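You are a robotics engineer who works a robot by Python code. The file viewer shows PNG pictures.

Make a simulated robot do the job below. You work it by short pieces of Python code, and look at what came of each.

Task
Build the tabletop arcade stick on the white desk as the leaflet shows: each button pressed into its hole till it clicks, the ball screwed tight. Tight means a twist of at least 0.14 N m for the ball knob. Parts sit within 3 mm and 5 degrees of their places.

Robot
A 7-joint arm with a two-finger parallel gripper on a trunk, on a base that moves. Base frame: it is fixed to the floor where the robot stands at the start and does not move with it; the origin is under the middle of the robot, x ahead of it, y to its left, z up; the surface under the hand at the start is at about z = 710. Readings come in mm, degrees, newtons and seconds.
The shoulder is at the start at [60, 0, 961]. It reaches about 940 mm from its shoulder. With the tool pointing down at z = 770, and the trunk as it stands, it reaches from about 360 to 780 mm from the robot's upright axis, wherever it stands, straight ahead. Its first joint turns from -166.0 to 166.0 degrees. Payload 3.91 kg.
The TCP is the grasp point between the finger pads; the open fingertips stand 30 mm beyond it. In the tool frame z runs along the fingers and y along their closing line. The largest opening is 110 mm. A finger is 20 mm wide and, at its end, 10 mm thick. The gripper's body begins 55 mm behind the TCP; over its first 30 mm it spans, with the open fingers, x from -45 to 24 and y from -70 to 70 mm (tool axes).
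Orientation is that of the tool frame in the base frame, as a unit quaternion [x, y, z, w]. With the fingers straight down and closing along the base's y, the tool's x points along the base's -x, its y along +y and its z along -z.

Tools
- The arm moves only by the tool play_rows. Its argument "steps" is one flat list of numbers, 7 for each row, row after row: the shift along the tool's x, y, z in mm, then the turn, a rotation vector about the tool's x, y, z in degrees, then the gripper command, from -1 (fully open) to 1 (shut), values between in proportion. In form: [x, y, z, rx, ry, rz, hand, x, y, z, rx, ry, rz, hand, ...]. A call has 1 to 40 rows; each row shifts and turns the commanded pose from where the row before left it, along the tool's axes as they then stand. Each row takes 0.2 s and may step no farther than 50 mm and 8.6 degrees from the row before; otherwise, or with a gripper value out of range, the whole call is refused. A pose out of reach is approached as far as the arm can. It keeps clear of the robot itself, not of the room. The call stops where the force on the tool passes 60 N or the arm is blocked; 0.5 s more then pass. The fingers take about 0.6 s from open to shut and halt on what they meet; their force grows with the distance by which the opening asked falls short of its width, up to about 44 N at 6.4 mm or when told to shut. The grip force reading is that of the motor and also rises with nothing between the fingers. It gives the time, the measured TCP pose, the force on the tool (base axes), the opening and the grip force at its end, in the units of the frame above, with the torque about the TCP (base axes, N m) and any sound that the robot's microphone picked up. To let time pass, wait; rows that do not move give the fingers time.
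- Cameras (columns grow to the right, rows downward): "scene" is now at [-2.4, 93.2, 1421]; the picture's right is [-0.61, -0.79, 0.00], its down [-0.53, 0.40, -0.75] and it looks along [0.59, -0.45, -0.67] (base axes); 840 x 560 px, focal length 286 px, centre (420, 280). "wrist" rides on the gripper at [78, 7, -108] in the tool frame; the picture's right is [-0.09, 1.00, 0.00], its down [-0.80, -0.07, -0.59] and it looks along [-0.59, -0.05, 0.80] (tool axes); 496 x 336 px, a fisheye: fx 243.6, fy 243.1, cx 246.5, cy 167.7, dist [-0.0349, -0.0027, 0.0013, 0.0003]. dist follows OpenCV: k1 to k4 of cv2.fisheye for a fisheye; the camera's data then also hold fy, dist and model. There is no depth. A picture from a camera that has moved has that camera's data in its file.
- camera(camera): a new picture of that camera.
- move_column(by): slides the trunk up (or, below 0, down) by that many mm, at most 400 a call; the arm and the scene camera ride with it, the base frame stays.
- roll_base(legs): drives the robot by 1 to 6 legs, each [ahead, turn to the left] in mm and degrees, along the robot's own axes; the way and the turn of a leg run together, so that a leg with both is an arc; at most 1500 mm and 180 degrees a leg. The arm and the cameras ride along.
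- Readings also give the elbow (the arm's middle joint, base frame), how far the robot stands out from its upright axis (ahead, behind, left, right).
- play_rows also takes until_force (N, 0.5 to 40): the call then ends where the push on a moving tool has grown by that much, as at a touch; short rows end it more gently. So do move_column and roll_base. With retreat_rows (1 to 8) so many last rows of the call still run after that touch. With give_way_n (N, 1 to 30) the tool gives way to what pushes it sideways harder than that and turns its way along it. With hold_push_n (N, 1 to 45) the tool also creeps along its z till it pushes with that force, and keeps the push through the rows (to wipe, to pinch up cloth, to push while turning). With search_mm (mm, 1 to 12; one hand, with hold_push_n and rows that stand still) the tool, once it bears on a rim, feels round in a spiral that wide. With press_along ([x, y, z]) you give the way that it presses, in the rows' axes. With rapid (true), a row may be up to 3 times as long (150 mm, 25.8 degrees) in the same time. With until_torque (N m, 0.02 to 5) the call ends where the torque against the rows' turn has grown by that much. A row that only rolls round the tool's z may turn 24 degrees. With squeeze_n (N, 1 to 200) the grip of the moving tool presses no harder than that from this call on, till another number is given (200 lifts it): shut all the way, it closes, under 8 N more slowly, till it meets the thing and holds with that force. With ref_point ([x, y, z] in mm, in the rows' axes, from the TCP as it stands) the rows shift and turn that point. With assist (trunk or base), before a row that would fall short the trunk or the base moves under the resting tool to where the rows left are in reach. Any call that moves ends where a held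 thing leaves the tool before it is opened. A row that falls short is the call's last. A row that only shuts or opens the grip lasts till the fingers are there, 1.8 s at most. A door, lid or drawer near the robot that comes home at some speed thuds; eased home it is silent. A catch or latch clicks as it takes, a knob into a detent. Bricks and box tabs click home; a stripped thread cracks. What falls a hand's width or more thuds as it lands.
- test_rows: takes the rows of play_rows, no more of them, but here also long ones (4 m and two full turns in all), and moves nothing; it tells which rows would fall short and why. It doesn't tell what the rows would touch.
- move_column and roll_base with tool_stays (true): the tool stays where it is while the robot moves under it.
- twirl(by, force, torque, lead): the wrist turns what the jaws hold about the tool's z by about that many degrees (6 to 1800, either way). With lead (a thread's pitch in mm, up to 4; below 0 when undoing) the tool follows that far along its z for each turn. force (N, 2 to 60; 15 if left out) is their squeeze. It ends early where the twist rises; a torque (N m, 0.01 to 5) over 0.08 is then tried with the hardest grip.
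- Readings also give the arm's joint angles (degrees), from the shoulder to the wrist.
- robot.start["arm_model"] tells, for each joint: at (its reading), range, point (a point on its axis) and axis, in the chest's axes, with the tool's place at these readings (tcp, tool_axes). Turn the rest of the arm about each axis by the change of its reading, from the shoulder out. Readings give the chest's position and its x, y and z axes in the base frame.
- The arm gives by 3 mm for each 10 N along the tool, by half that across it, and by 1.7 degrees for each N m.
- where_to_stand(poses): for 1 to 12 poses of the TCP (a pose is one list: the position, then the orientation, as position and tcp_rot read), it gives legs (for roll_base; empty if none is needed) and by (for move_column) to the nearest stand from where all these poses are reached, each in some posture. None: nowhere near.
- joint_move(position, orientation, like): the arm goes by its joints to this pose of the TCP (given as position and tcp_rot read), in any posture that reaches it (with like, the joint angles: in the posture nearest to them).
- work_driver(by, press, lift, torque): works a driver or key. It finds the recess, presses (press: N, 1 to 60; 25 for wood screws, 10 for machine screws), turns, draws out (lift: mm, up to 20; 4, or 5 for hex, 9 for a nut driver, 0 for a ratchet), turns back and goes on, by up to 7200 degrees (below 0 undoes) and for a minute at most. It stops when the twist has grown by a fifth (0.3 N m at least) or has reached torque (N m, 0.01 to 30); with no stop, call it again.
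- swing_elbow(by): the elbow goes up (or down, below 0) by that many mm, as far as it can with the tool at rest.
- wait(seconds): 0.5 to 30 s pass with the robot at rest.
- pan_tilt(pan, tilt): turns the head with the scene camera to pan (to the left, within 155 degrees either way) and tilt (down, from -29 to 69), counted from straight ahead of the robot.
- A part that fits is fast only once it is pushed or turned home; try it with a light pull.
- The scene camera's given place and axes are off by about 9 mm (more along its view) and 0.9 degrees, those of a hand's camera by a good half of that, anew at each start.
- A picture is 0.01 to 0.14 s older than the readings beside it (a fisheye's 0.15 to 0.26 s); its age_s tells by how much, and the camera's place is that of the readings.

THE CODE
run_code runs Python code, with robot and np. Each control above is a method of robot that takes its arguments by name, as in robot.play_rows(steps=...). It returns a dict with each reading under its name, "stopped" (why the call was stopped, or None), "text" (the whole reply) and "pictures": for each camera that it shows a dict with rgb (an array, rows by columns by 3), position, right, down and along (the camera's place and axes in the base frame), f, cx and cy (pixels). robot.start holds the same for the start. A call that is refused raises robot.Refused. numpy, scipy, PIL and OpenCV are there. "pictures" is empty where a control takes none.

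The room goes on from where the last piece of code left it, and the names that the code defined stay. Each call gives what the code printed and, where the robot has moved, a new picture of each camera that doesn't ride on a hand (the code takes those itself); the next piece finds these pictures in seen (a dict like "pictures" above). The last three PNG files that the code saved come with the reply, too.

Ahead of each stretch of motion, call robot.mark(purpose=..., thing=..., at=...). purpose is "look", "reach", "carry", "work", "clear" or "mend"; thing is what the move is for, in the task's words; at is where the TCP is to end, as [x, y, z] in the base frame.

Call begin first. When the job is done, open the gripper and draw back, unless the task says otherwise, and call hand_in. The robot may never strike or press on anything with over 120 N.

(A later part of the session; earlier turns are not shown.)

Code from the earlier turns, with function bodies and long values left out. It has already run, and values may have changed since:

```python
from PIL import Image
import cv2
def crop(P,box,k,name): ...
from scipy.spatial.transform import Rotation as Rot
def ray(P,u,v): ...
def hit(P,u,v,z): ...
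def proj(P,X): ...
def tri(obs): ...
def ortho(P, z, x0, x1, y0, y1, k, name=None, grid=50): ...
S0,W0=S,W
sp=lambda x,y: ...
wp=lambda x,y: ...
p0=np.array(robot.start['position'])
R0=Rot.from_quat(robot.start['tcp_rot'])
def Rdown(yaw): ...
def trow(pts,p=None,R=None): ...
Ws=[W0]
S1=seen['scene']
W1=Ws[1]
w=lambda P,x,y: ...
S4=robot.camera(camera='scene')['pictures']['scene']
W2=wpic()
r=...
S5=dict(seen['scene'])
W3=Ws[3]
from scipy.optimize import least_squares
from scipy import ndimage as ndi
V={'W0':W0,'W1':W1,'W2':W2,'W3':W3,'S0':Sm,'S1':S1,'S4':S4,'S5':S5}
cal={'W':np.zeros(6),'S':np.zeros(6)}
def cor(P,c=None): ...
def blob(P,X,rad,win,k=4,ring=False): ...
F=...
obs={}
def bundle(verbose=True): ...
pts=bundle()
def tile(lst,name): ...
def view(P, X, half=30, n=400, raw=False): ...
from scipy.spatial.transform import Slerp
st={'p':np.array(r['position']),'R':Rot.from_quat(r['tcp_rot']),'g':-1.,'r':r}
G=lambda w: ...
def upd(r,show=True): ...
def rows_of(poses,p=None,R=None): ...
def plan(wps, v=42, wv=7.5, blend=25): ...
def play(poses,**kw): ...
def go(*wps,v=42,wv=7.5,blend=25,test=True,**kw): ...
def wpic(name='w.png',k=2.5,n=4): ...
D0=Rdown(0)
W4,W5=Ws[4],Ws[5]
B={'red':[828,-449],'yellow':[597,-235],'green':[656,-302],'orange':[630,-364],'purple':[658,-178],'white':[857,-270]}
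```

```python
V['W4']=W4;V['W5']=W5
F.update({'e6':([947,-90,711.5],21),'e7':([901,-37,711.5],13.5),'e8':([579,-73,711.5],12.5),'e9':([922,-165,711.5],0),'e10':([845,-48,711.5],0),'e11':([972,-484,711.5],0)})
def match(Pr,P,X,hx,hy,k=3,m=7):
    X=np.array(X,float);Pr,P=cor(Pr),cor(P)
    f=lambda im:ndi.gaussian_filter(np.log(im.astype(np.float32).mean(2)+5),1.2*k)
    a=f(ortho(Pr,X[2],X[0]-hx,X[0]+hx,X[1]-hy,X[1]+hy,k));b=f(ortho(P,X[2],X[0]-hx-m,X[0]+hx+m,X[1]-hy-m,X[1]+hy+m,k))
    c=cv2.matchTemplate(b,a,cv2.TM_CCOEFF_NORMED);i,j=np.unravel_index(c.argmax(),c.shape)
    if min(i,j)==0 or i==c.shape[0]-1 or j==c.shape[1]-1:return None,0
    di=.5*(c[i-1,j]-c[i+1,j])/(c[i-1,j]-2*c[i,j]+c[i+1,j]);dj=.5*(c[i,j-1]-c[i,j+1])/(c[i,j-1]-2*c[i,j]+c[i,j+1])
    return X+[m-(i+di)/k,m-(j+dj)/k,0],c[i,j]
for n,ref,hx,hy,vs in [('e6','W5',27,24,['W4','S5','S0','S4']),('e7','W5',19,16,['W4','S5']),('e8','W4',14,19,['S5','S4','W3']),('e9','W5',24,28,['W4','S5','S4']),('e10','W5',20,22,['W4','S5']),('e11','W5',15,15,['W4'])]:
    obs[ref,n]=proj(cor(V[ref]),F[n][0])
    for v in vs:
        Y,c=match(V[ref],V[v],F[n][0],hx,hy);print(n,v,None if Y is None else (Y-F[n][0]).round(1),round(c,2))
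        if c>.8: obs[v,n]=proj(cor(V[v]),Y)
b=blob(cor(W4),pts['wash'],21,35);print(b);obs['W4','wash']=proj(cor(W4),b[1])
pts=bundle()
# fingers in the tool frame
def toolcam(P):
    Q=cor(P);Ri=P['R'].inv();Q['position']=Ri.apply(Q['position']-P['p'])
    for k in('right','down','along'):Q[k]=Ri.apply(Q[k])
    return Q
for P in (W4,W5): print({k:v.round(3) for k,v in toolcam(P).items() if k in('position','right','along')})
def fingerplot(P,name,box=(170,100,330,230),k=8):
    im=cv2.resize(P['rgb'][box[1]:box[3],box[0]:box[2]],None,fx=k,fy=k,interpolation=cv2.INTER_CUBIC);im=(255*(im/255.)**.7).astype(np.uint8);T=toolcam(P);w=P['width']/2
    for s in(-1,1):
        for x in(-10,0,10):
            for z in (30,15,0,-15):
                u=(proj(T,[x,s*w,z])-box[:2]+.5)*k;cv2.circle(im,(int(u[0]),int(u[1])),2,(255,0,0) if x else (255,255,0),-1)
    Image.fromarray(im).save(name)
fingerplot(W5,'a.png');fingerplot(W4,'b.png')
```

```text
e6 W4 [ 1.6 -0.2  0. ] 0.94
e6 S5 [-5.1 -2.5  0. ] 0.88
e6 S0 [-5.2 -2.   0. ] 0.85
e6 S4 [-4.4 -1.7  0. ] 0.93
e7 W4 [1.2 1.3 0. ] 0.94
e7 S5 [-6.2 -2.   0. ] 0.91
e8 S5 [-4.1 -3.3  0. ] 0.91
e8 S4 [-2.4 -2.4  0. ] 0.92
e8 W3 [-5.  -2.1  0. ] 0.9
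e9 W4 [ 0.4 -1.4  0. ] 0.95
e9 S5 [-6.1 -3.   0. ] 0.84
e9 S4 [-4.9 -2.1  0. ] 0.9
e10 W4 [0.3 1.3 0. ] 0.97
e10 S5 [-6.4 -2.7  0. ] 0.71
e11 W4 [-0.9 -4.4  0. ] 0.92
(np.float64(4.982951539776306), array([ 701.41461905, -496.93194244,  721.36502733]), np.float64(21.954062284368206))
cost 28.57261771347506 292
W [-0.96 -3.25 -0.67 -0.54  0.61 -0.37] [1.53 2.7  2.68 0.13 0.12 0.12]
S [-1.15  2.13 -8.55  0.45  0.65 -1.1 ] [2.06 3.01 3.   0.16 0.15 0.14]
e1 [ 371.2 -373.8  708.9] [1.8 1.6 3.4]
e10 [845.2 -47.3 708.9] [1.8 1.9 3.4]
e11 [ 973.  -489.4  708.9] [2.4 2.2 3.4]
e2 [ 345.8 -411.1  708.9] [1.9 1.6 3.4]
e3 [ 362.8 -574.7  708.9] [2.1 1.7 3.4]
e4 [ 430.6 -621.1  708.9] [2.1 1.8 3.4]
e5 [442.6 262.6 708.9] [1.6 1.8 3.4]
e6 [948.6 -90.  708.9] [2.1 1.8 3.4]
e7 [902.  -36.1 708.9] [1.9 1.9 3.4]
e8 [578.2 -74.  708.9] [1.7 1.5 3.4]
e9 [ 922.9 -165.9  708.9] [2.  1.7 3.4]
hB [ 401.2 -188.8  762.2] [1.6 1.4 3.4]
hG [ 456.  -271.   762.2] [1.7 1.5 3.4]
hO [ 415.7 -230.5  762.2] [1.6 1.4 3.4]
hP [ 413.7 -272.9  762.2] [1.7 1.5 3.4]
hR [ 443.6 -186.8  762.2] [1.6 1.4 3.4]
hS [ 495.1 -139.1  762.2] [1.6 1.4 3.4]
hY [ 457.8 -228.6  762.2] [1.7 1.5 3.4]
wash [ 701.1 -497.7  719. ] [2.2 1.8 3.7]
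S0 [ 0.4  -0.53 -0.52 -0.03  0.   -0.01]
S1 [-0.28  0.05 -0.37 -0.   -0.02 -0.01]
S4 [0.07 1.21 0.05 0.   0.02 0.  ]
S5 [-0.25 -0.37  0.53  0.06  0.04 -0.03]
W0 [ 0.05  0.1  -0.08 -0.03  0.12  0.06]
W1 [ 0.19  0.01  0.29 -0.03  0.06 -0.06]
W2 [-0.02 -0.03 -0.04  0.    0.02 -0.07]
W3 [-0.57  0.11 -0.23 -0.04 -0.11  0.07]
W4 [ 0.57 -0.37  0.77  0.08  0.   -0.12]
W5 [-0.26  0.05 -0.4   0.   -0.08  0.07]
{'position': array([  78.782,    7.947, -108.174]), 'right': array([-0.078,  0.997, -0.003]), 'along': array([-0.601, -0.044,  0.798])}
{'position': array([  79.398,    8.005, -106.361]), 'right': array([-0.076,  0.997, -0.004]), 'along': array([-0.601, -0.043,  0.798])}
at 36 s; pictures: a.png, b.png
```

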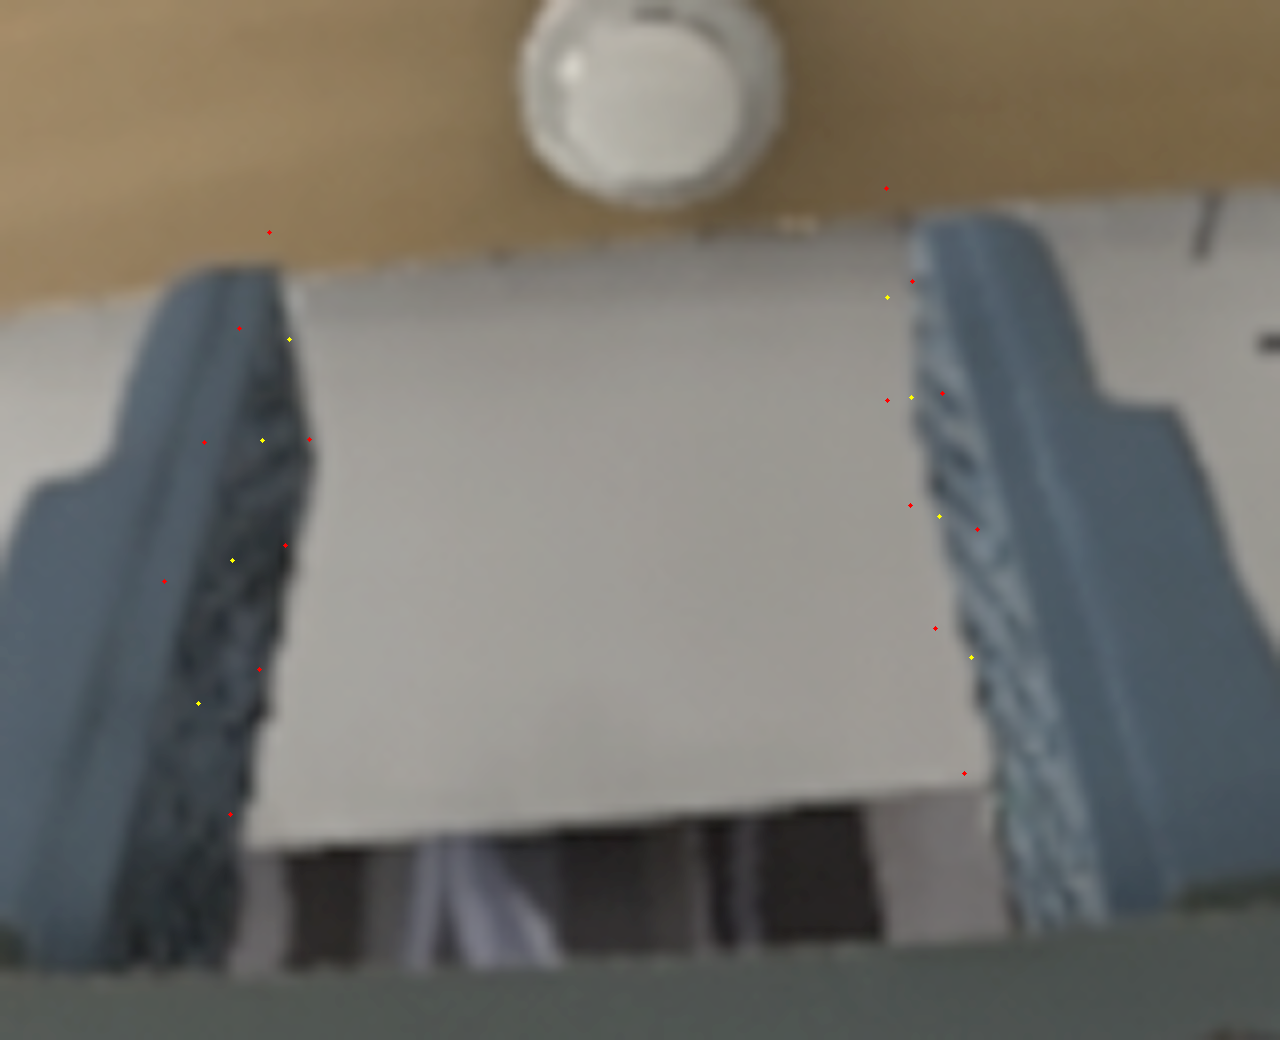

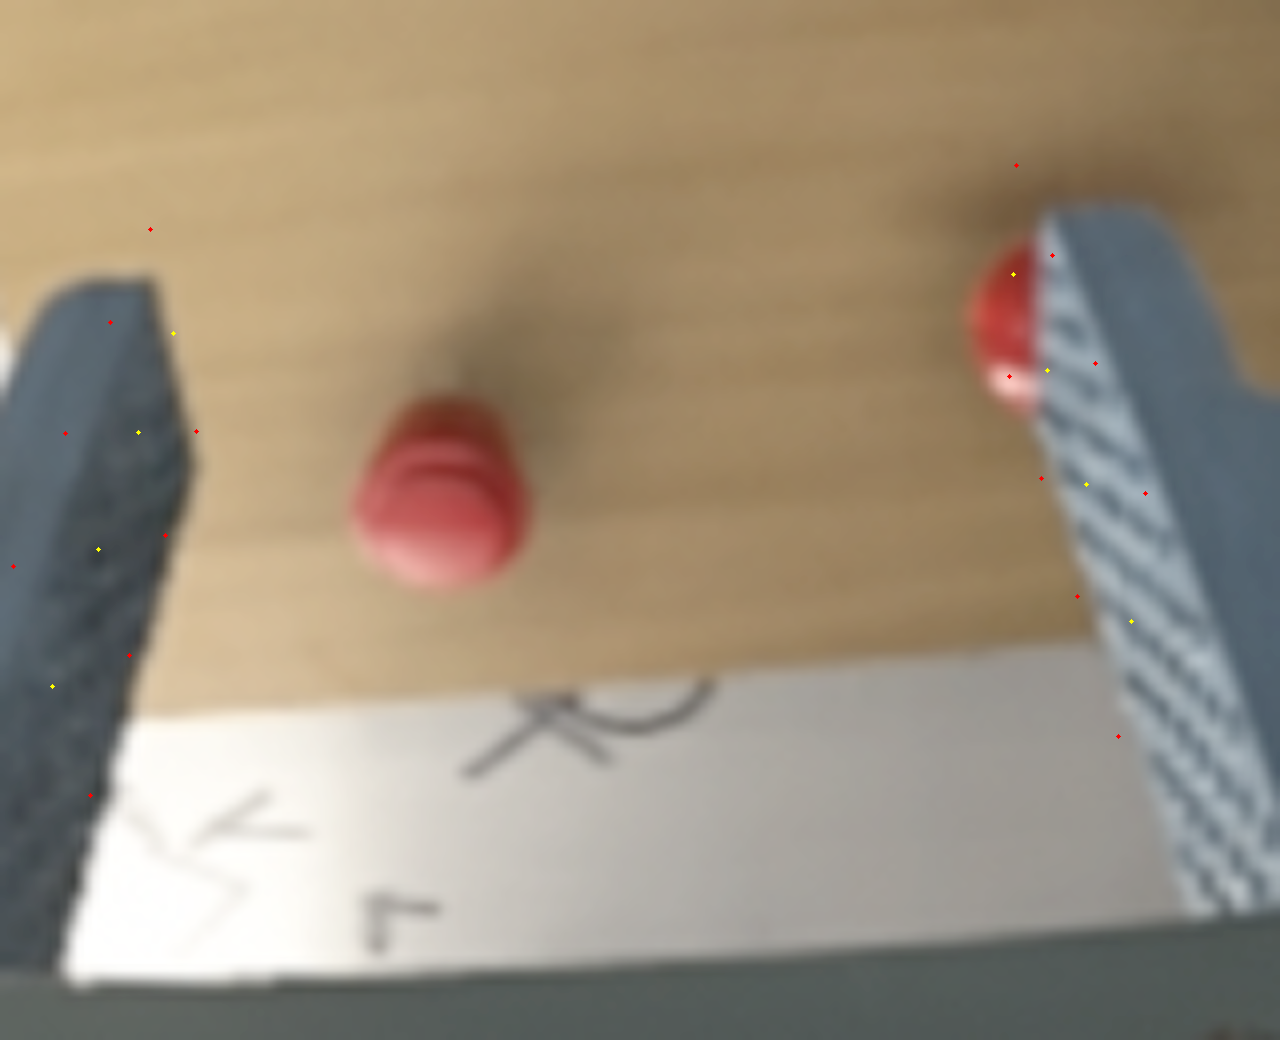

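```python
import time
def camM(P):
    M=np.stack([P['right'],P['down'],P['along']],1);U,_,Vt=np.linalg.svd(M);return Rot.from_matrix(U@Vt)
Rtc=R0.inv()*camM(W0);ptc=R0.inv().apply(W0['position']-p0)
print(ptc,Rtc.as_matrix().T.round(4))
for P,p,q in [(W1,[131.7,-384.0,1060.0],[0.248,0.969,0.001,-0.001]),(W3,[408.7,-673.1,1110.1],[0.002,1,0,0])]:
    Rq=Rot.from_quat(q);print(Rq.inv().apply(P['position']-p),(Rtc.inv()*Rq.inv()*camM(P)).as_rotvec(degrees=True))
print(W5['position'],W5['along']);x=robot.camera(camera='wrist');print(x.keys(),x['pictures']['wrist']['position'],x['pictures']['wrist']['along'])
W0['p']=p0;W0['R']=R0;W0['width']=110.4
W2.update(p=np.array([21.6,-430.2,1059.3]),R=Rot.from_quat([0.432,0.902,0,0.001]),width=110.4)
W3.update(p=np.array([408.7,-673.1,1110.1]),R=Rot.from_quat([0.002,1,0,0]),width=110.4)
fingerplot(W3,'a.png',(140,110,360,200),7)
```

```text
[  77.18562983    7.37017126 -107.88562983] [[-0.0901  0.9959  0.0025]
 [-0.8007 -0.0709 -0.5948]
 [-0.5922 -0.0556  0.8038]]
[  77.51371779    8.5858591  -109.99948444] [-0.02079373  0.00832188  0.16997161]
[  77.02658389    6.49194683 -107.9       ] [0.08172217 0.28034051 0.05500348]
[ 779.3 -267.4  932.8] [ 0.5929 -0.0591 -0.8031]
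dict_keys(['stopped', 'text', 'taken', 'pictures']) [ 779.3 -267.4  932.8] [ 0.5929 -0.0591 -0.8031]
at 36 s; pictures: a.png
```

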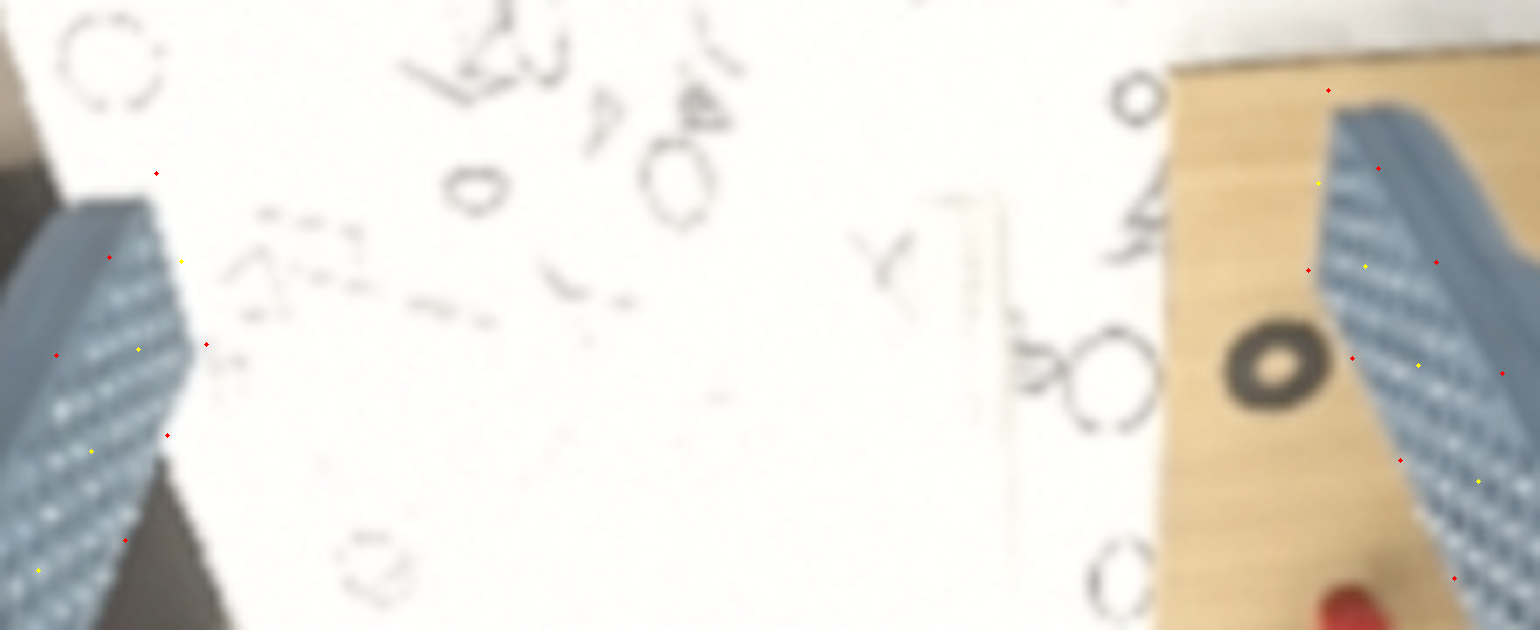

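```python
ph=np.radians(5.15);s_,c_=.595,np.sqrt(1-.595**2)
Rtc=Rot.from_matrix(np.array([[-np.sin(ph),np.cos(ph),0],[-c_*np.cos(ph),-c_*np.sin(ph),-s_],[-s_*np.cos(ph),-s_*np.sin(ph),c_]]).T);ptc=np.array([77.7,7.0,-108.2])
def setpose(P,p,R):
    P['p']=np.array(p,float);P['R']=R;P['position']=P['p']+R.apply(ptc);P['right'],P['down'],P['along']=(R*Rtc).as_matrix().T
def fuse(P):
    Rc=camM(P)*Rtc.inv();R=Rot.concatenate([Rc,P['R']]).mean();p=(P['p']+P['position']-R.apply(ptc))/2;setpose(P,p,R)
W1.update(p=np.array([131.8,-384.0,1060.0]),R=Rot.from_quat([0.248,0.969,0.001,-0.001]),width=110.4)
for P in (W0,W1,W2,W3,W4,W5): fuse(P);print(P['p'].round(1),(D0.inv()*P['R']).as_rotvec(degrees=True).round(2))
px=lambda u,v,b,k:np.array([b[0]+u/k-.5,b[1]+v/k-.5])
tips=[(110.2,[px(*u,(140,110),7) for u in[(150,199),(1335,108),(194,358),(1316,283)]]),(69.9,[px(*u,(170,100),8) for u in[(153,277),(1043,208),(195,465),(1036,415)]]),(48.8,[px(*u,(170,100),8) for u in[(277,267),(914,220),(315,460),(914,415)]])]
T0=dict(W0);setpose(T0,[0,0,0],Rot.identity())
zprior={}
def bundle(verbose=True):
    names=sorted({n for v,n in obs});views=sorted({v for v,n in obs})
    def unpack(x):
        pts={n:x[12+3*i:15+3*i] for i,n in enumerate(names)};o=12+3*len(names)
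        return x[:6],x[6:12],pts,{v:x[o+6*i:o+6*i+6] for i,v in enumerate(views)}
    def res(x):
        cw,cs,pts,dv=unpack(x);out=[];gap,hw,tz=x[-3:]
        for v in views:
            P=cor(V[v],(cw if v[0]=='W' else cs)+dv[v]);ns=[n for n in names if (v,n) in obs]
            out+=list(((proj(P,np.array([pts[n] for n in ns]))-np.array([obs[v,n] for n in ns]))/.25).ravel())
            out+=list(dv[v]/([.5]*3+[.12]*3 if v[0]=='W' else [1.5]*3+[.2]*3))
        T=cor(T0,cw)
        for w,u in tips:
            h=(w+gap)/2;out+=list(((proj(T,np.array([[hw,-h,tz],[hw,h,tz],[-hw,-h,tz],[-hw,h,tz]]))-np.array(u))/[.5,1]).ravel())
        out+=[(gap-.8)/1,(tz-29.5)/.7]
        out+=list(cw/([3]*3+[.4]*3))+list(cs/([6]*3+[.7]*3))
        for g in 'he':
            z=np.array([pts[n][2] for n in names if n[0]==g]);out+=list((z-z.mean())/.1)
        for n,(z,sz) in zprior.items(): out.append((pts[n][2]-z)/sz)
        return np.array(out)
    x0=np.concatenate([cal['W'],cal['S']]+[np.array(F[n][0],float) for n in names]+[np.zeros(6*len(views)),[1,9.5,29.5]])
    s=least_squares(res,x0,loss='soft_l1');cw,cs,pts,dv=unpack(s.x)
    sd=np.sqrt(np.diag(np.linalg.inv(s.jac.T@s.jac)));cal['W']=cw.copy();cal['S']=cs.copy()
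    for v in views: V[v]['dv']=dv[v].copy()
    if verbose:
        print('cost',s.cost,len(s.fun),s.x[-3:]);print('W',cw.round(2),sd[:6].round(2));print('S',cs.round(2),sd[6:12].round(2))
        for i,n in enumerate(names):
            if n[0]!='e' or n=='e1':print(n,pts[n].round(1),sd[12+3*i:15+3*i].round(1))
        for v in views:print(v,dv[v].round(2))
    return pts
_cor=cor
def cor(P,c=None):
    if c is None: c=cal['W' if P.get('model')=='fisheye' else 'S']+P.get('dv',0)
    return _cor(P,c)
pts=bundle()
fingerplot(W5,'a.png')
```

```text
[ 301.5 -271.  1011. ] [-0.04  0.01 -0.1 ]
[ 132.2 -383.4 1060.9] [-0.1   0.12 28.79]
[  21.7 -429.6 1060.1] [-5.000e-02 -4.000e-02  5.112e+01]
[ 409.  -673.3 1109.9] [-0.06  0.04  0.18]
[ 700.4 -413.8  925.6] [-0.19  0.   -0.01]
[ 856.3 -276.   824.9] [ 0.37 -0.01  0.06]
cost 26.08812963170711 318 [ 1.6775506   9.43174843 29.45624201]
W [-0.59 -4.03 -0.06 -0.47  0.61 -0.34] [0.32 0.59 1.25 0.13 0.1  0.1 ]
S [-1.42  2.81 -7.72  0.42  0.69 -1.06] [1.88 2.31 2.   0.16 0.15 0.14]
e1 [ 370.4 -373.5  708. ] [0.9 0.7 1.5]
hB [ 400.6 -188.7  761.3] [0.9 0.7 1.6]
hG [ 455.3 -270.9  761.3] [0.9 0.6 1.6]
hO [ 415.  -230.4  761.3] [0.9 0.6 1.6]
hP [ 413.  -272.7  761.3] [0.9 0.6 1.6]
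hR [ 442.9 -186.7  761.3] [0.9 0.7 1.6]
hS [ 494.4 -139.   761.3] [1.  0.7 1.6]
hY [ 457.1 -228.4  761.3] [0.9 0.6 1.6]
wash [ 699.8 -497.5  718. ] [1.1 0.9 2. ]
S0 [ 0.41 -0.48 -0.66 -0.03  0.01 -0.02]
S1 [-0.3  -0.   -0.35  0.   -0.02 -0.01]
S4 [0.1  1.2  0.1  0.01 0.03 0.  ]
S5 [-0.3  -0.33  0.58  0.05  0.02 -0.02]
W0 [-0.03  0.14 -0.01 -0.04  0.04  0.05]
W1 [ 0.23  0.1   0.37 -0.09  0.05 -0.03]
W2 [-0.02 -0.11 -0.14  0.04  0.09 -0.14]
W3 [-0.7   0.06 -0.33 -0.01 -0.08  0.06]
W4 [ 0.79 -0.24  0.97  0.02  0.01 -0.1 ]
W5 [-0.31 -0.03 -0.48  0.03 -0.07  0.08]
at 36 s; pictures: a.png
```

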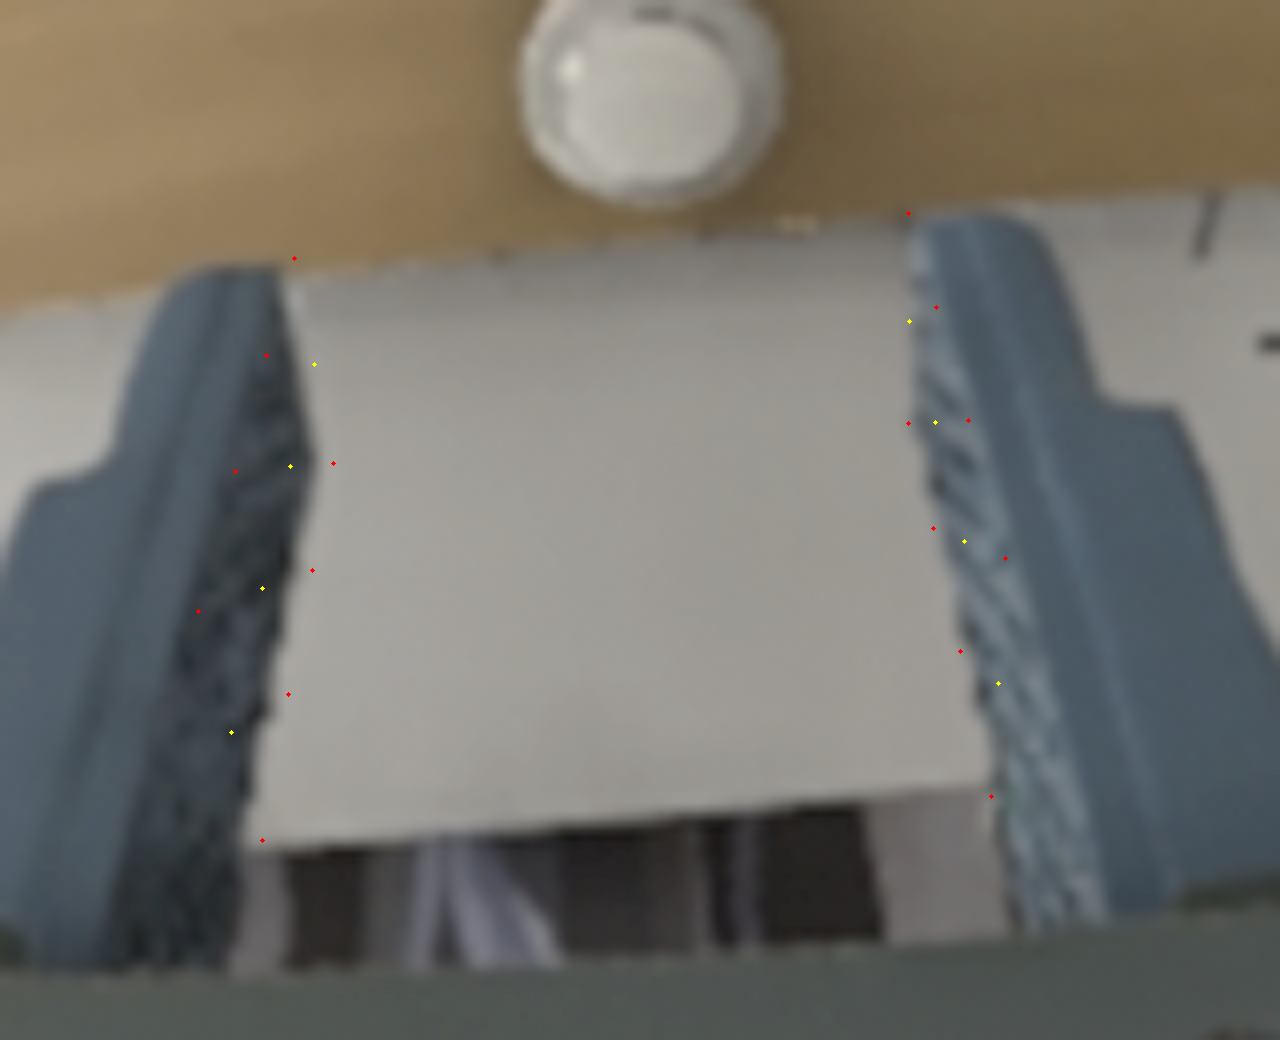

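```python
ang=np.linspace(0,2*np.pi,72,endpoint=False);dirs=np.stack([np.cos(ang),np.sin(ang)],1)
def circ(c,r,ax=(0,0,1)):
    ax=np.array(ax,float);ax/=np.linalg.norm(ax);e1=np.cross(ax,[0,1,0] if abs(ax[1])<.9 else [1,0,0]);e1/=np.linalg.norm(e1);e2=np.cross(ax,e1)
    return np.array(c)+r*(dirs[:,:1]*e1+dirs[:,1:]*e2)
def sdist(Q,uv,c,parts,ax=(0,0,1)):
    # parts: list of convex pieces, each a list of (h, r); result in view pixels
    ax=np.array(ax,float);ax=ax/np.linalg.norm(ax);D=[]
    for part in parts:
        pp=np.vstack([proj(Q,circ(np.array(c)+h*ax,r,ax)) for h,r in part]);sup=(pp@dirs.T).max(0)
        D.append((uv@dirs.T-sup).max(1))
    return np.min(D,0)
def outline(Q,c,parts,ax=(0,0,1),win=2.5,mode='chroma',n=60):
    cen=proj(Q,np.array(c)+np.array(ax)*np.mean([h for p in parts for h,r in p]));k=Q['f']/np.linalg.norm(np.array(c)-Q['position'])
    im=ndi.gaussian_filter(Q['rgb'].astype(float),(1.5,1.5,0));out=[]
    for a in np.linspace(0,2*np.pi,n,endpoint=False):
        d=np.array([np.cos(a),np.sin(a)]);t=np.arange(0,im.shape[0]*.7);s=sdist(Q,cen+t[:,None]*d,c,parts,ax);t0=t[np.nonzero(s<0)[0][-1]]
        t=t0+np.arange(-win*k,win*k,.5);uv=cen+t[:,None]*d
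        if uv.min()<1 or uv.max()>im.shape[0]-2: continue
        pr=np.stack([ndi.map_coordinates(im[...,j],[uv[:,1],uv[:,0]],order=1) for j in range(3)],1)
        g=ndi.gaussian_filter1d(pr,3,axis=0,order=1)
        if mode=='chroma':
            bg=pr[-1]/(np.linalg.norm(pr[-1])+1e-6);g=g-.85*np.outer(g@bg,bg)
        m=np.linalg.norm(g,axis=1);i=m.argmax()
        if 2<i<len(m)-3 and m[i]>.15: out.append(uv[i])
    return np.array(out)
def draw(Q,c,parts,ax=(0,0,1),uv=None,gam=.75):
    im=(255*(Q['rgb']/255.)**gam).astype(np.uint8).copy();ax=np.array(ax,float)
    for part in parts:
        for h,r in part:
            for u in proj(Q,circ(np.array(c)+h*ax,r,ax))[::2]: cv2.circle(im,(int(round(u[0])),int(round(u[1]))),1,(0,255,255),-1)
    if uv is not None:
        for u in uv: cv2.circle(im,(int(round(u[0])),int(round(u[1]))),2,(255,0,255),-1)
    return im
def bparts(s):
    r0,r1,h1,r2,h2,r3,h3=s;return [[(0,r0),(h1,r1)],[(h1,r2),(h2,r2)],[(h2,r3),(h3,r3)]]
ZB=716.
sB=np.array([13,13.6,20,16.5,23,12.5,27]);B={'red':[832,-451],'green':[658,-301],'orange':[631,-360],'purple':[658,-172],'yellow':[597,-230],'white':[863,-270]}
sets=[('red','W5'),('red','W4'),('red','W3'),('green','W4'),('green','W3'),('purple','W4'),('purple','W3'),('orange','W4'),('orange','W3'),('orange','W2'),('yellow','W3'),('yellow','W0'),('yellow','S5')]
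cs=['red','green','purple','orange','yellow']
for it in range(3):
    data=[]
    for c,v in sets:
        Q=view(V[v],list(B[c])+[730],28,300);data.append((c,Q,outline(Q,list(B[c])+[ZB],bparts(sB),win=4.5 if it==0 else 3.5)))
    def res(x):
        return np.concatenate([sdist(Q,uv,list(x[8+2*cs.index(c):10+2*cs.index(c)])+[x[7]],bparts(x[:7]))/Q['f']*243/.3 for c,Q,uv in data]+[[(x[4]-x[2]-3)/.3,(x[5]-12.5)/.2]])
    s=least_squares(res,np.concatenate([sB,[ZB]]+[B[c] for c in cs]),loss='cauchy');sB=s.x[:7];ZB=s.x[7]
    for i,c in enumerate(cs):B[c]=s.x[8+2*i:10+2*i]
print(sB.round(1),ZB,B,s.cost,len(s.fun))
tile([draw(Q,list(B[c])+[ZB],bparts(sB),uv=uv) for c,Q,uv in [data[i] for i in (0,1,3,5,10)]],'a.png')
Q=view(W5,list(B['red'])+[730],22,700);Q2=view(W5,list(B['white'])+[730],22,700)
tile([draw(Q,[0,0,0],[],gam=.6),draw(Q2,[0,0,0],[])],'b.png')
```

```text
[12.4 14.1 18.7 16.3 21.6 15.9 22.8] 716.2722433438397 {'red': array([ 829.74897619, -452.77362945]), 'green': array([ 655.85877787, -302.26930272]), 'orange': array([ 628.82016723, -362.81036472]), 'purple': array([ 657.22612121, -175.3058356 ]), 'yellow': array([ 592.72775724, -233.98741433]), 'white': [863, -270]} 382.6611170675637 782
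at 36 s; pictures: a.png, b.png
```

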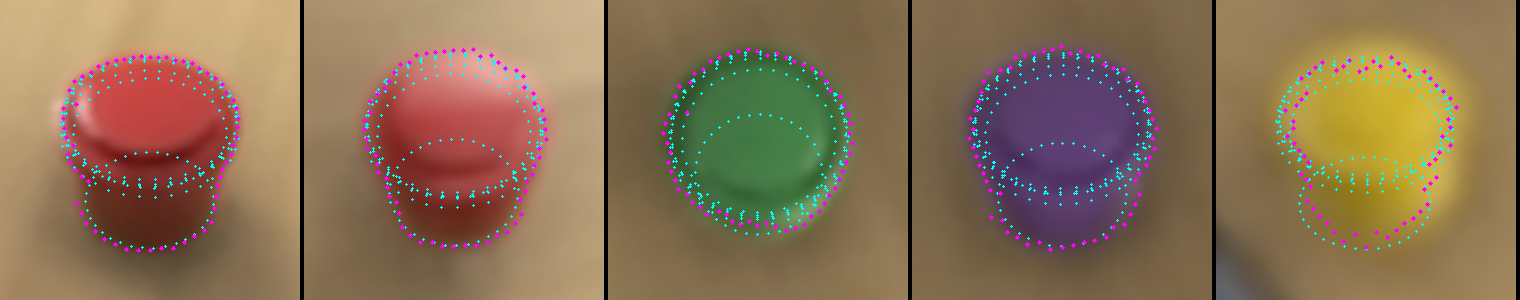

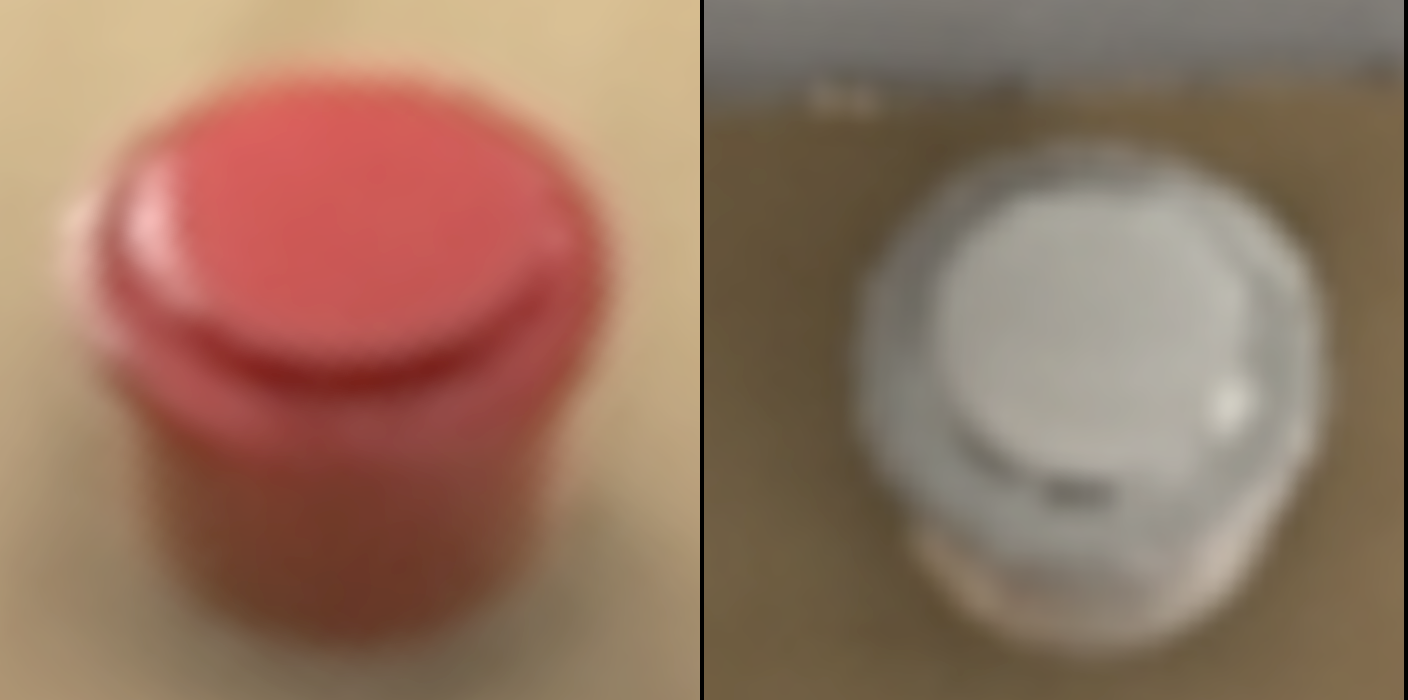

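```python
sB=np.array([12.4,14,20,16.8,22.6,13.3,25.8]);sW=np.array([10,11,20,14.2,22.6,10.3,25.8]);ZB=716.
def fitb(P,c,s,z=None,free=(),win=3,name='a.png',half=26,keep=None):
    z=ZB if z is None else z;c=np.array(c[:2],float);s=np.array(s,float);free=list(free)
    for it in range(3):
        Q=view(P,list(c)+[z+14],half,500);uv=outline(Q,list(c)+[z],bparts(s),win=win if it<2 else 1.8)
        if keep is not None: uv=uv[keep(uv)]
        def res(x):
            t=s.copy();t[free]=x[2:];return sdist(Q,uv,list(x[:2])+[z],bparts(t))/Q['f']*243/.3
        o=least_squares(res,np.concatenate([c,s[free]]),loss='cauchy');c=o.x[:2];s[free]=o.x[2:]
    print('fit',c.round(2),s.round(1),round(o.cost,1),len(uv))
    if name: Image.fromarray(draw(Q,list(c)+[z],bparts(s),uv=uv)).save(name)
    return c,s
c,s=fitb(W5,[863,-271],sW,free=(0,3))
fitb(W5,B['red'],sB,free=(0,3),name='b.png')
print(trow([([c[0],c[1],765],D0)],W5['p'],W5['R'])['text'])
```

```text
fit [ 861.92 -271.5 ] [ 9.4 11.  20.  14.9 22.6 10.3 25.8] 63.5 59
fit [ 829.74 -452.76] [12.8 14.  20.  16.  22.6 13.3 25.8] 17.7 60
every row is in reach
at 36 s; pictures: scene, a.png, b.png
```

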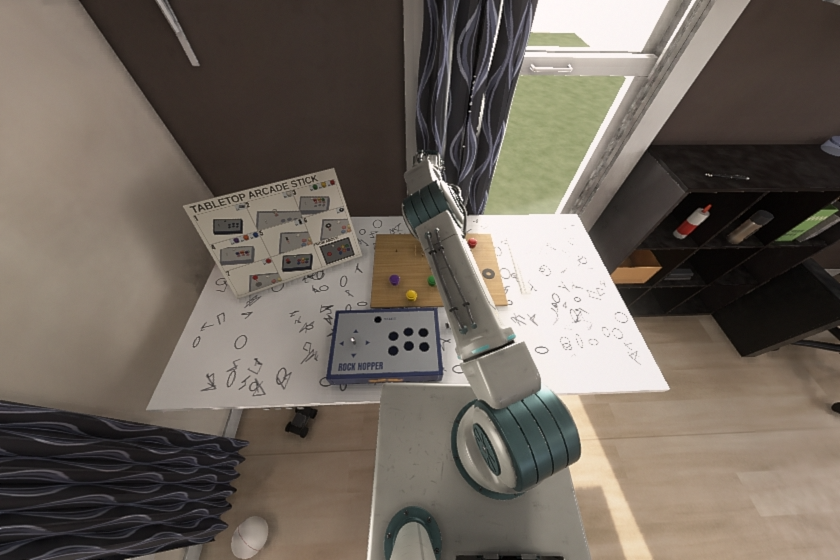

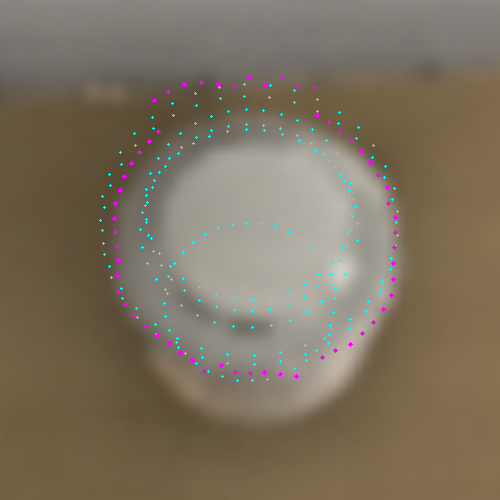

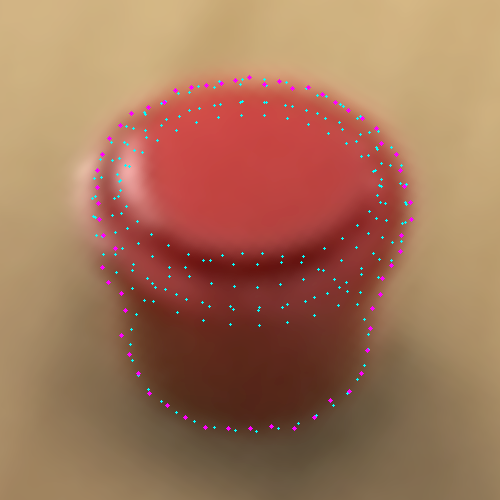

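```python
c=np.array([859,-272.3]);sW=np.array([10,11,20,14.2,22.6,10.3,25.8])
for it in range(3):
    data=[]
    for v in ['W5','W2','S5','S4','S0']:
        Q=view(V[v],list(c)+[730],24,320);data.append((Q,outline(Q,list(c)+[ZB],bparts(sW),win=2,mode='int')))
    Q,uv=data[0]
    def mk(x): return np.array([x[2],11,20+x[4],x[3],22.6+x[4],10.3,25.8+x[4]])
    o=least_squares(lambda x:np.r_[sdist(Q,uv,list(x[:2])+[ZB],bparts(mk(x)))/Q['f']*243/.3,x[4]/1.],list(c)+[10,14.2,0],loss='soft_l1');c=o.x[:2];sW=mk(o.x)
print(o.x,o.cost)
tile([draw(Q,list(c)+[ZB],bparts(sW),uv=uv if i==0 else None) for i,(Q,uv) in enumerate(data)],'a.png')
```

```text
[ 859.89177039 -272.196409     12.04043411   14.2197459    -1.87404316] 18.922582987777467
at 36 s; pictures: a.png
```

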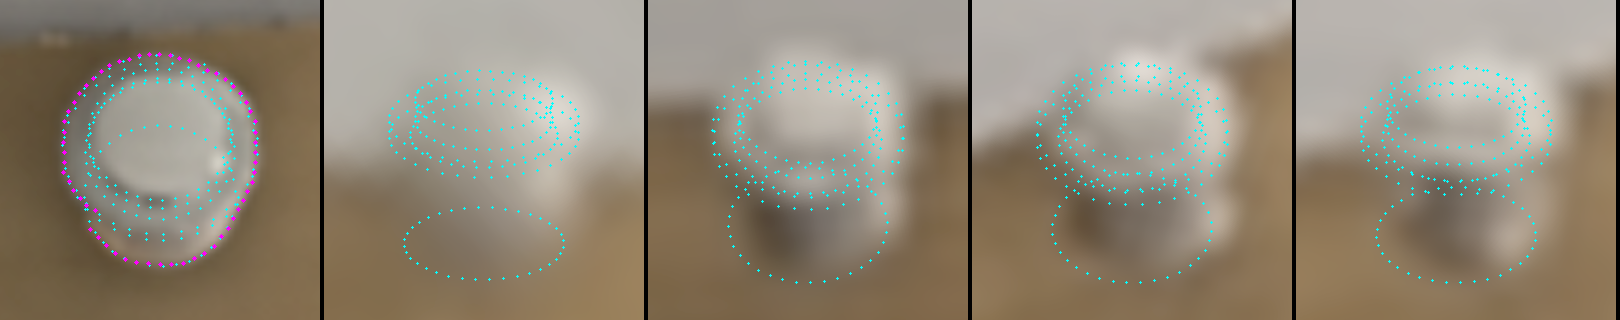

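```python
st.update(p=W5['p'].copy(),R=Rot.concatenate([W5['R'],W5['R'],D0]).mean(),vp=.2,vr=.01)
def kal(p,R):
    k=st['vp']/(st['vp']+.36);st['p']=st['p']+k*(np.array(p)-st['p']);st['vp']*=1-k
    k=st['vr']/(st['vr']+.02);st['R']=st['R']*Rot.from_rotvec(k*(st['R'].inv()*R).as_rotvec());st['vr']*=1-k
def upd(r,tgt=None,show=True):
    p=np.array(r['position']);R=Rot.from_quat(r['tcp_rot'])
    if tgt is None or r['stopped'] or np.linalg.norm(p-tgt[0])>2.8:
        st['vp']=1e3;st['vr']+=(.02 if np.degrees((st['R'].inv()*R).magnitude())<.6 else 1e3)
    else:
        d=np.linalg.norm(tgt[0]-st['p']);st['vp']+=(.15+min(d,300)*.003)**2;st['vr']+=(.03+min(d,300)*.0003)**2;st['p']=np.array(tgt[0],float);st['R']=tgt[1]
    kal(p,R);st['r']=r;st['cam']=False
    if show:
        skip=('elbow','trunk travel','robot x','stands out','chest','head pan','stops so far')
        print(' | '.join(l for l in r['text'].split('\n') if not l.startswith(skip)))
    return r
def play(poses,**kw):
    rows=rows_of(poses)
    for i in range(0,len(rows),280):
        r=robot.play_rows(steps=rows[i:i+280],**kw)
        if r['stopped']:break
    st['g']=poses[-1][2];return upd(r,poses[-1])
def wpic(name='w.png',k=2.5,n=4):
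    time.sleep(.3)
    Ps=[robot.camera(camera='wrist')['pictures']['wrist'] for i in range(n+1)][1:]
    P=dict(Ps[-1]);P['rgb']=np.mean([p['rgb'].astype(float) for p in Ps],0).round().astype(np.uint8)
    if not st.get('cam'):
        Rc=camM(P)*Rtc.inv();kal(P['position']-Rc.apply(ptc),Rc);st['cam']=True
    setpose(P,st['p'].copy(),st['R']);P['width']=st['r']['width'];Ws.append(P)
    if name: crop(P,(0,0,496,336),k,name)
    print('wrist pic',len(Ws)-1,st['p'].round(1));return P
def grip(g,**kw): return play([(st['p'],st['R'],g)],**kw)
go(([859.3,-272.2,795],D0,G(44)),([859.3,-272.2,765.2],D0,G(44)),v=25,blend=12)
P=wpic();sW=np.array([11,11.4,20,14.2,22.6,10.3,25.8])
Q=view(P,[859.3,-272.2,732],36,700);Image.fromarray(draw(Q,[859.3,-272.2,ZB],bparts(sW))).save('a.png')
```

```text
time_s: 37.2 | position: [860.0, -270.2, 764.7] | tcp_rot: [-0.003, 1.0, 0.002, -0.001] | ft_force: [0.3, 0.4, 0.2] | torque: [-0.05, 0.0, 0.0] | width: 43.2 | grasp_force: 0.1 | joint angles: [-21.5, 80.3, -32.6, 41.7, 36.2, 64.8, -2.5] | joints allow a turn about the tool's z of: [180.0, -180.0]
wrist pic 6 [ 859.8 -270.7  765.3]
at 37 s; pictures: scene, w.png, a.png
```

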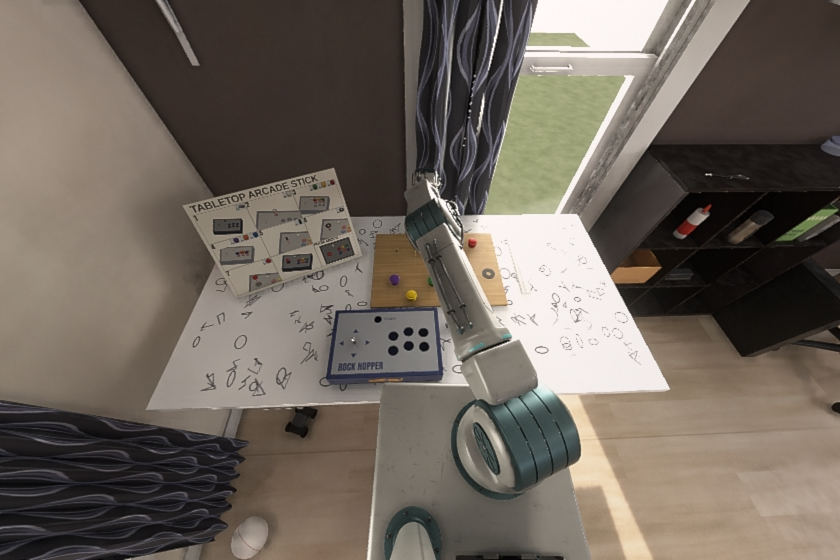

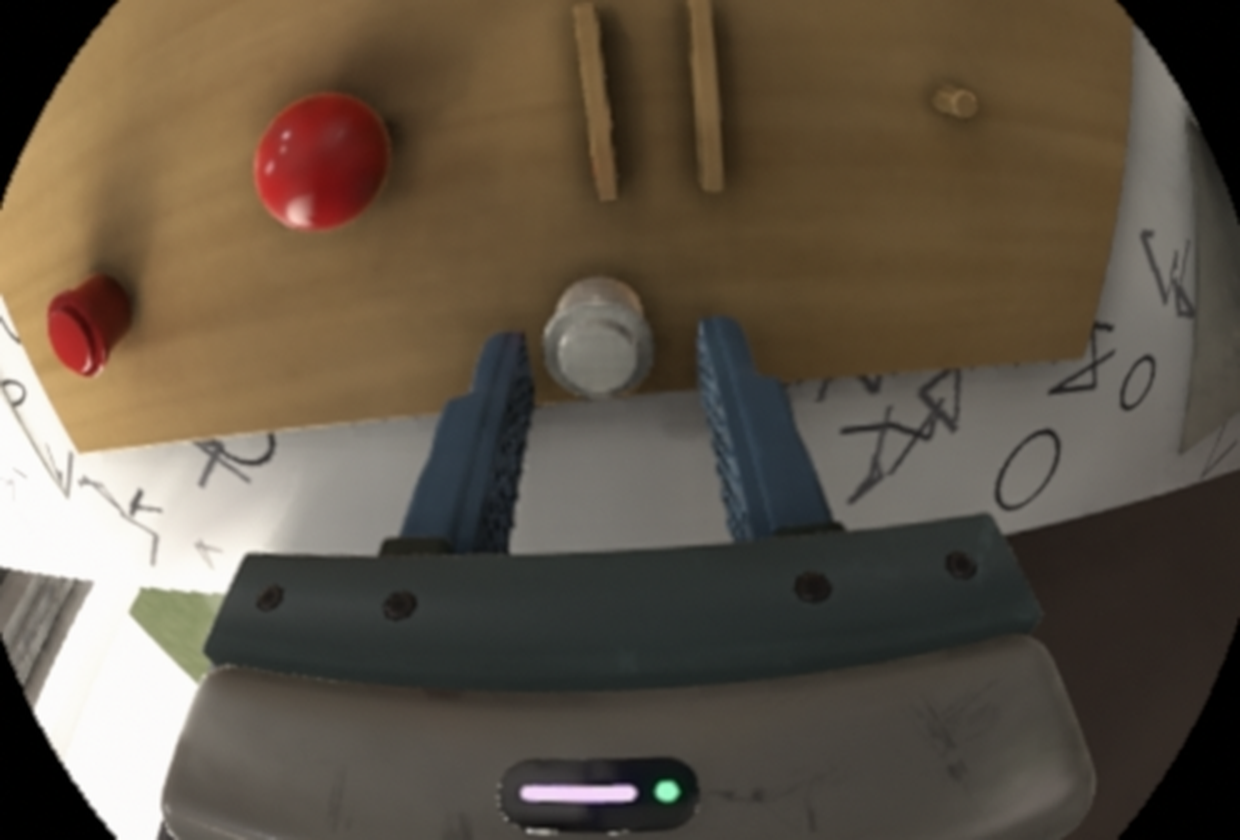

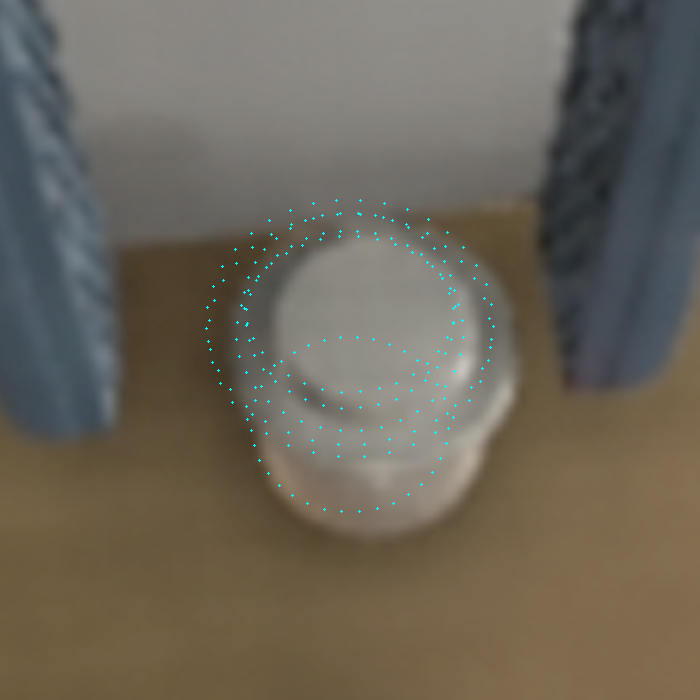

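```python
def fitb(P,c,s,z=None,free=(),win=3,name='a.png',half=28,keep=None,mode='chroma',freez=False):
    z=ZB if z is None else z;c=np.array(c[:2],float);s=np.array(s,float);free=list(free)
    for it in range(3):
        Q=view(P,list(c)+[z+14],half,560);uv=outline(Q,list(c)+[z],bparts(s),win=win if it<2 else min(win,1.8),mode=mode)
        if keep is not None: uv=uv[keep(uv)]
        def res(x):
            t=s.copy();t[free]=x[3:];return np.r_[sdist(Q,uv,x[:3],bparts(t))/Q['f']*243/.3,(x[2]-z)/(10 if freez else .01)]
        o=least_squares(res,np.concatenate([c,[z],s[free]]),loss='soft_l1');c=o.x[:2];z=o.x[2];s[free]=o.x[3:]
    X=np.r_[c,z];Pn=dict(P);Pn.pop('dv',None)
    print('fit',X.round(2),s.round(1),round(o.cost,1),len(uv),'rim underside in tool',P['R'].inv().apply(X+[0,0,s[2]]-P['p']).round(2))
    if name: Image.fromarray(draw(Q,X,bparts(s),uv=uv)).save(name)
    return X
X=fitb(P,[857.3,-274.6],sW,mode='int',win=2)
t=np.array([X[0],X[1],765.3])
play([(t,D0,G(44)),(t,D0,G(38))]);grip(1.)
P=wpic();fitb(P,st['p'],sW,mode='int',win=2,name='b.png');
```

```text
fit [ 855.97 -274.3   716.  ] [11.  11.4 20.  14.2 22.6 10.3 25.8] 121.3 60 rim underside in tool [ 3.84 -3.65 29.26]
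time_s: 37.8 | position: [854.7, -273.8, 765.2] | tcp_rot: [0.002, 1.0, -0.003, -0.001] | ft_force: [-0.1, -0.3, 1.4] | torque: [0.02, -0.01, -0.03] | width: 38.2 | grasp_force: 0.1 | joint angles: [-22.1, 79.4, -32.7, 44.3, 36.1, 63.6, -2.7] | joints allow a turn about the tool's z of: [180.0, -190.0]
time_s: 38.8 | position: [855.0, -273.7, 765.3] | tcp_rot: [0.002, 1.0, -0.003, -0.001] | ft_force: [0.0, 0.8, 0.3] | mean force: [-0.19, 0.16, -0.03] | torque: [-0.01, -0.01, 0.01] | width: 25.6 | grasp_force: 43.9 | joint angles: [-22.1, 79.4, -32.8, 44.3, 36.1, 63.7, -2.7] | joints allow a turn about the tool's z of: [180.0, -190.0]
wrist pic 7 [ 855.4 -273.9  765.2]
fit [ 855.63 -273.37  716.  ] [11.  11.4 20.  14.2 22.6 10.3 25.8] 159.8 60 rim underside in tool [-0.26  0.59 29.18]
at 39 s; pictures: scene, a.png, w.png, b.png
```

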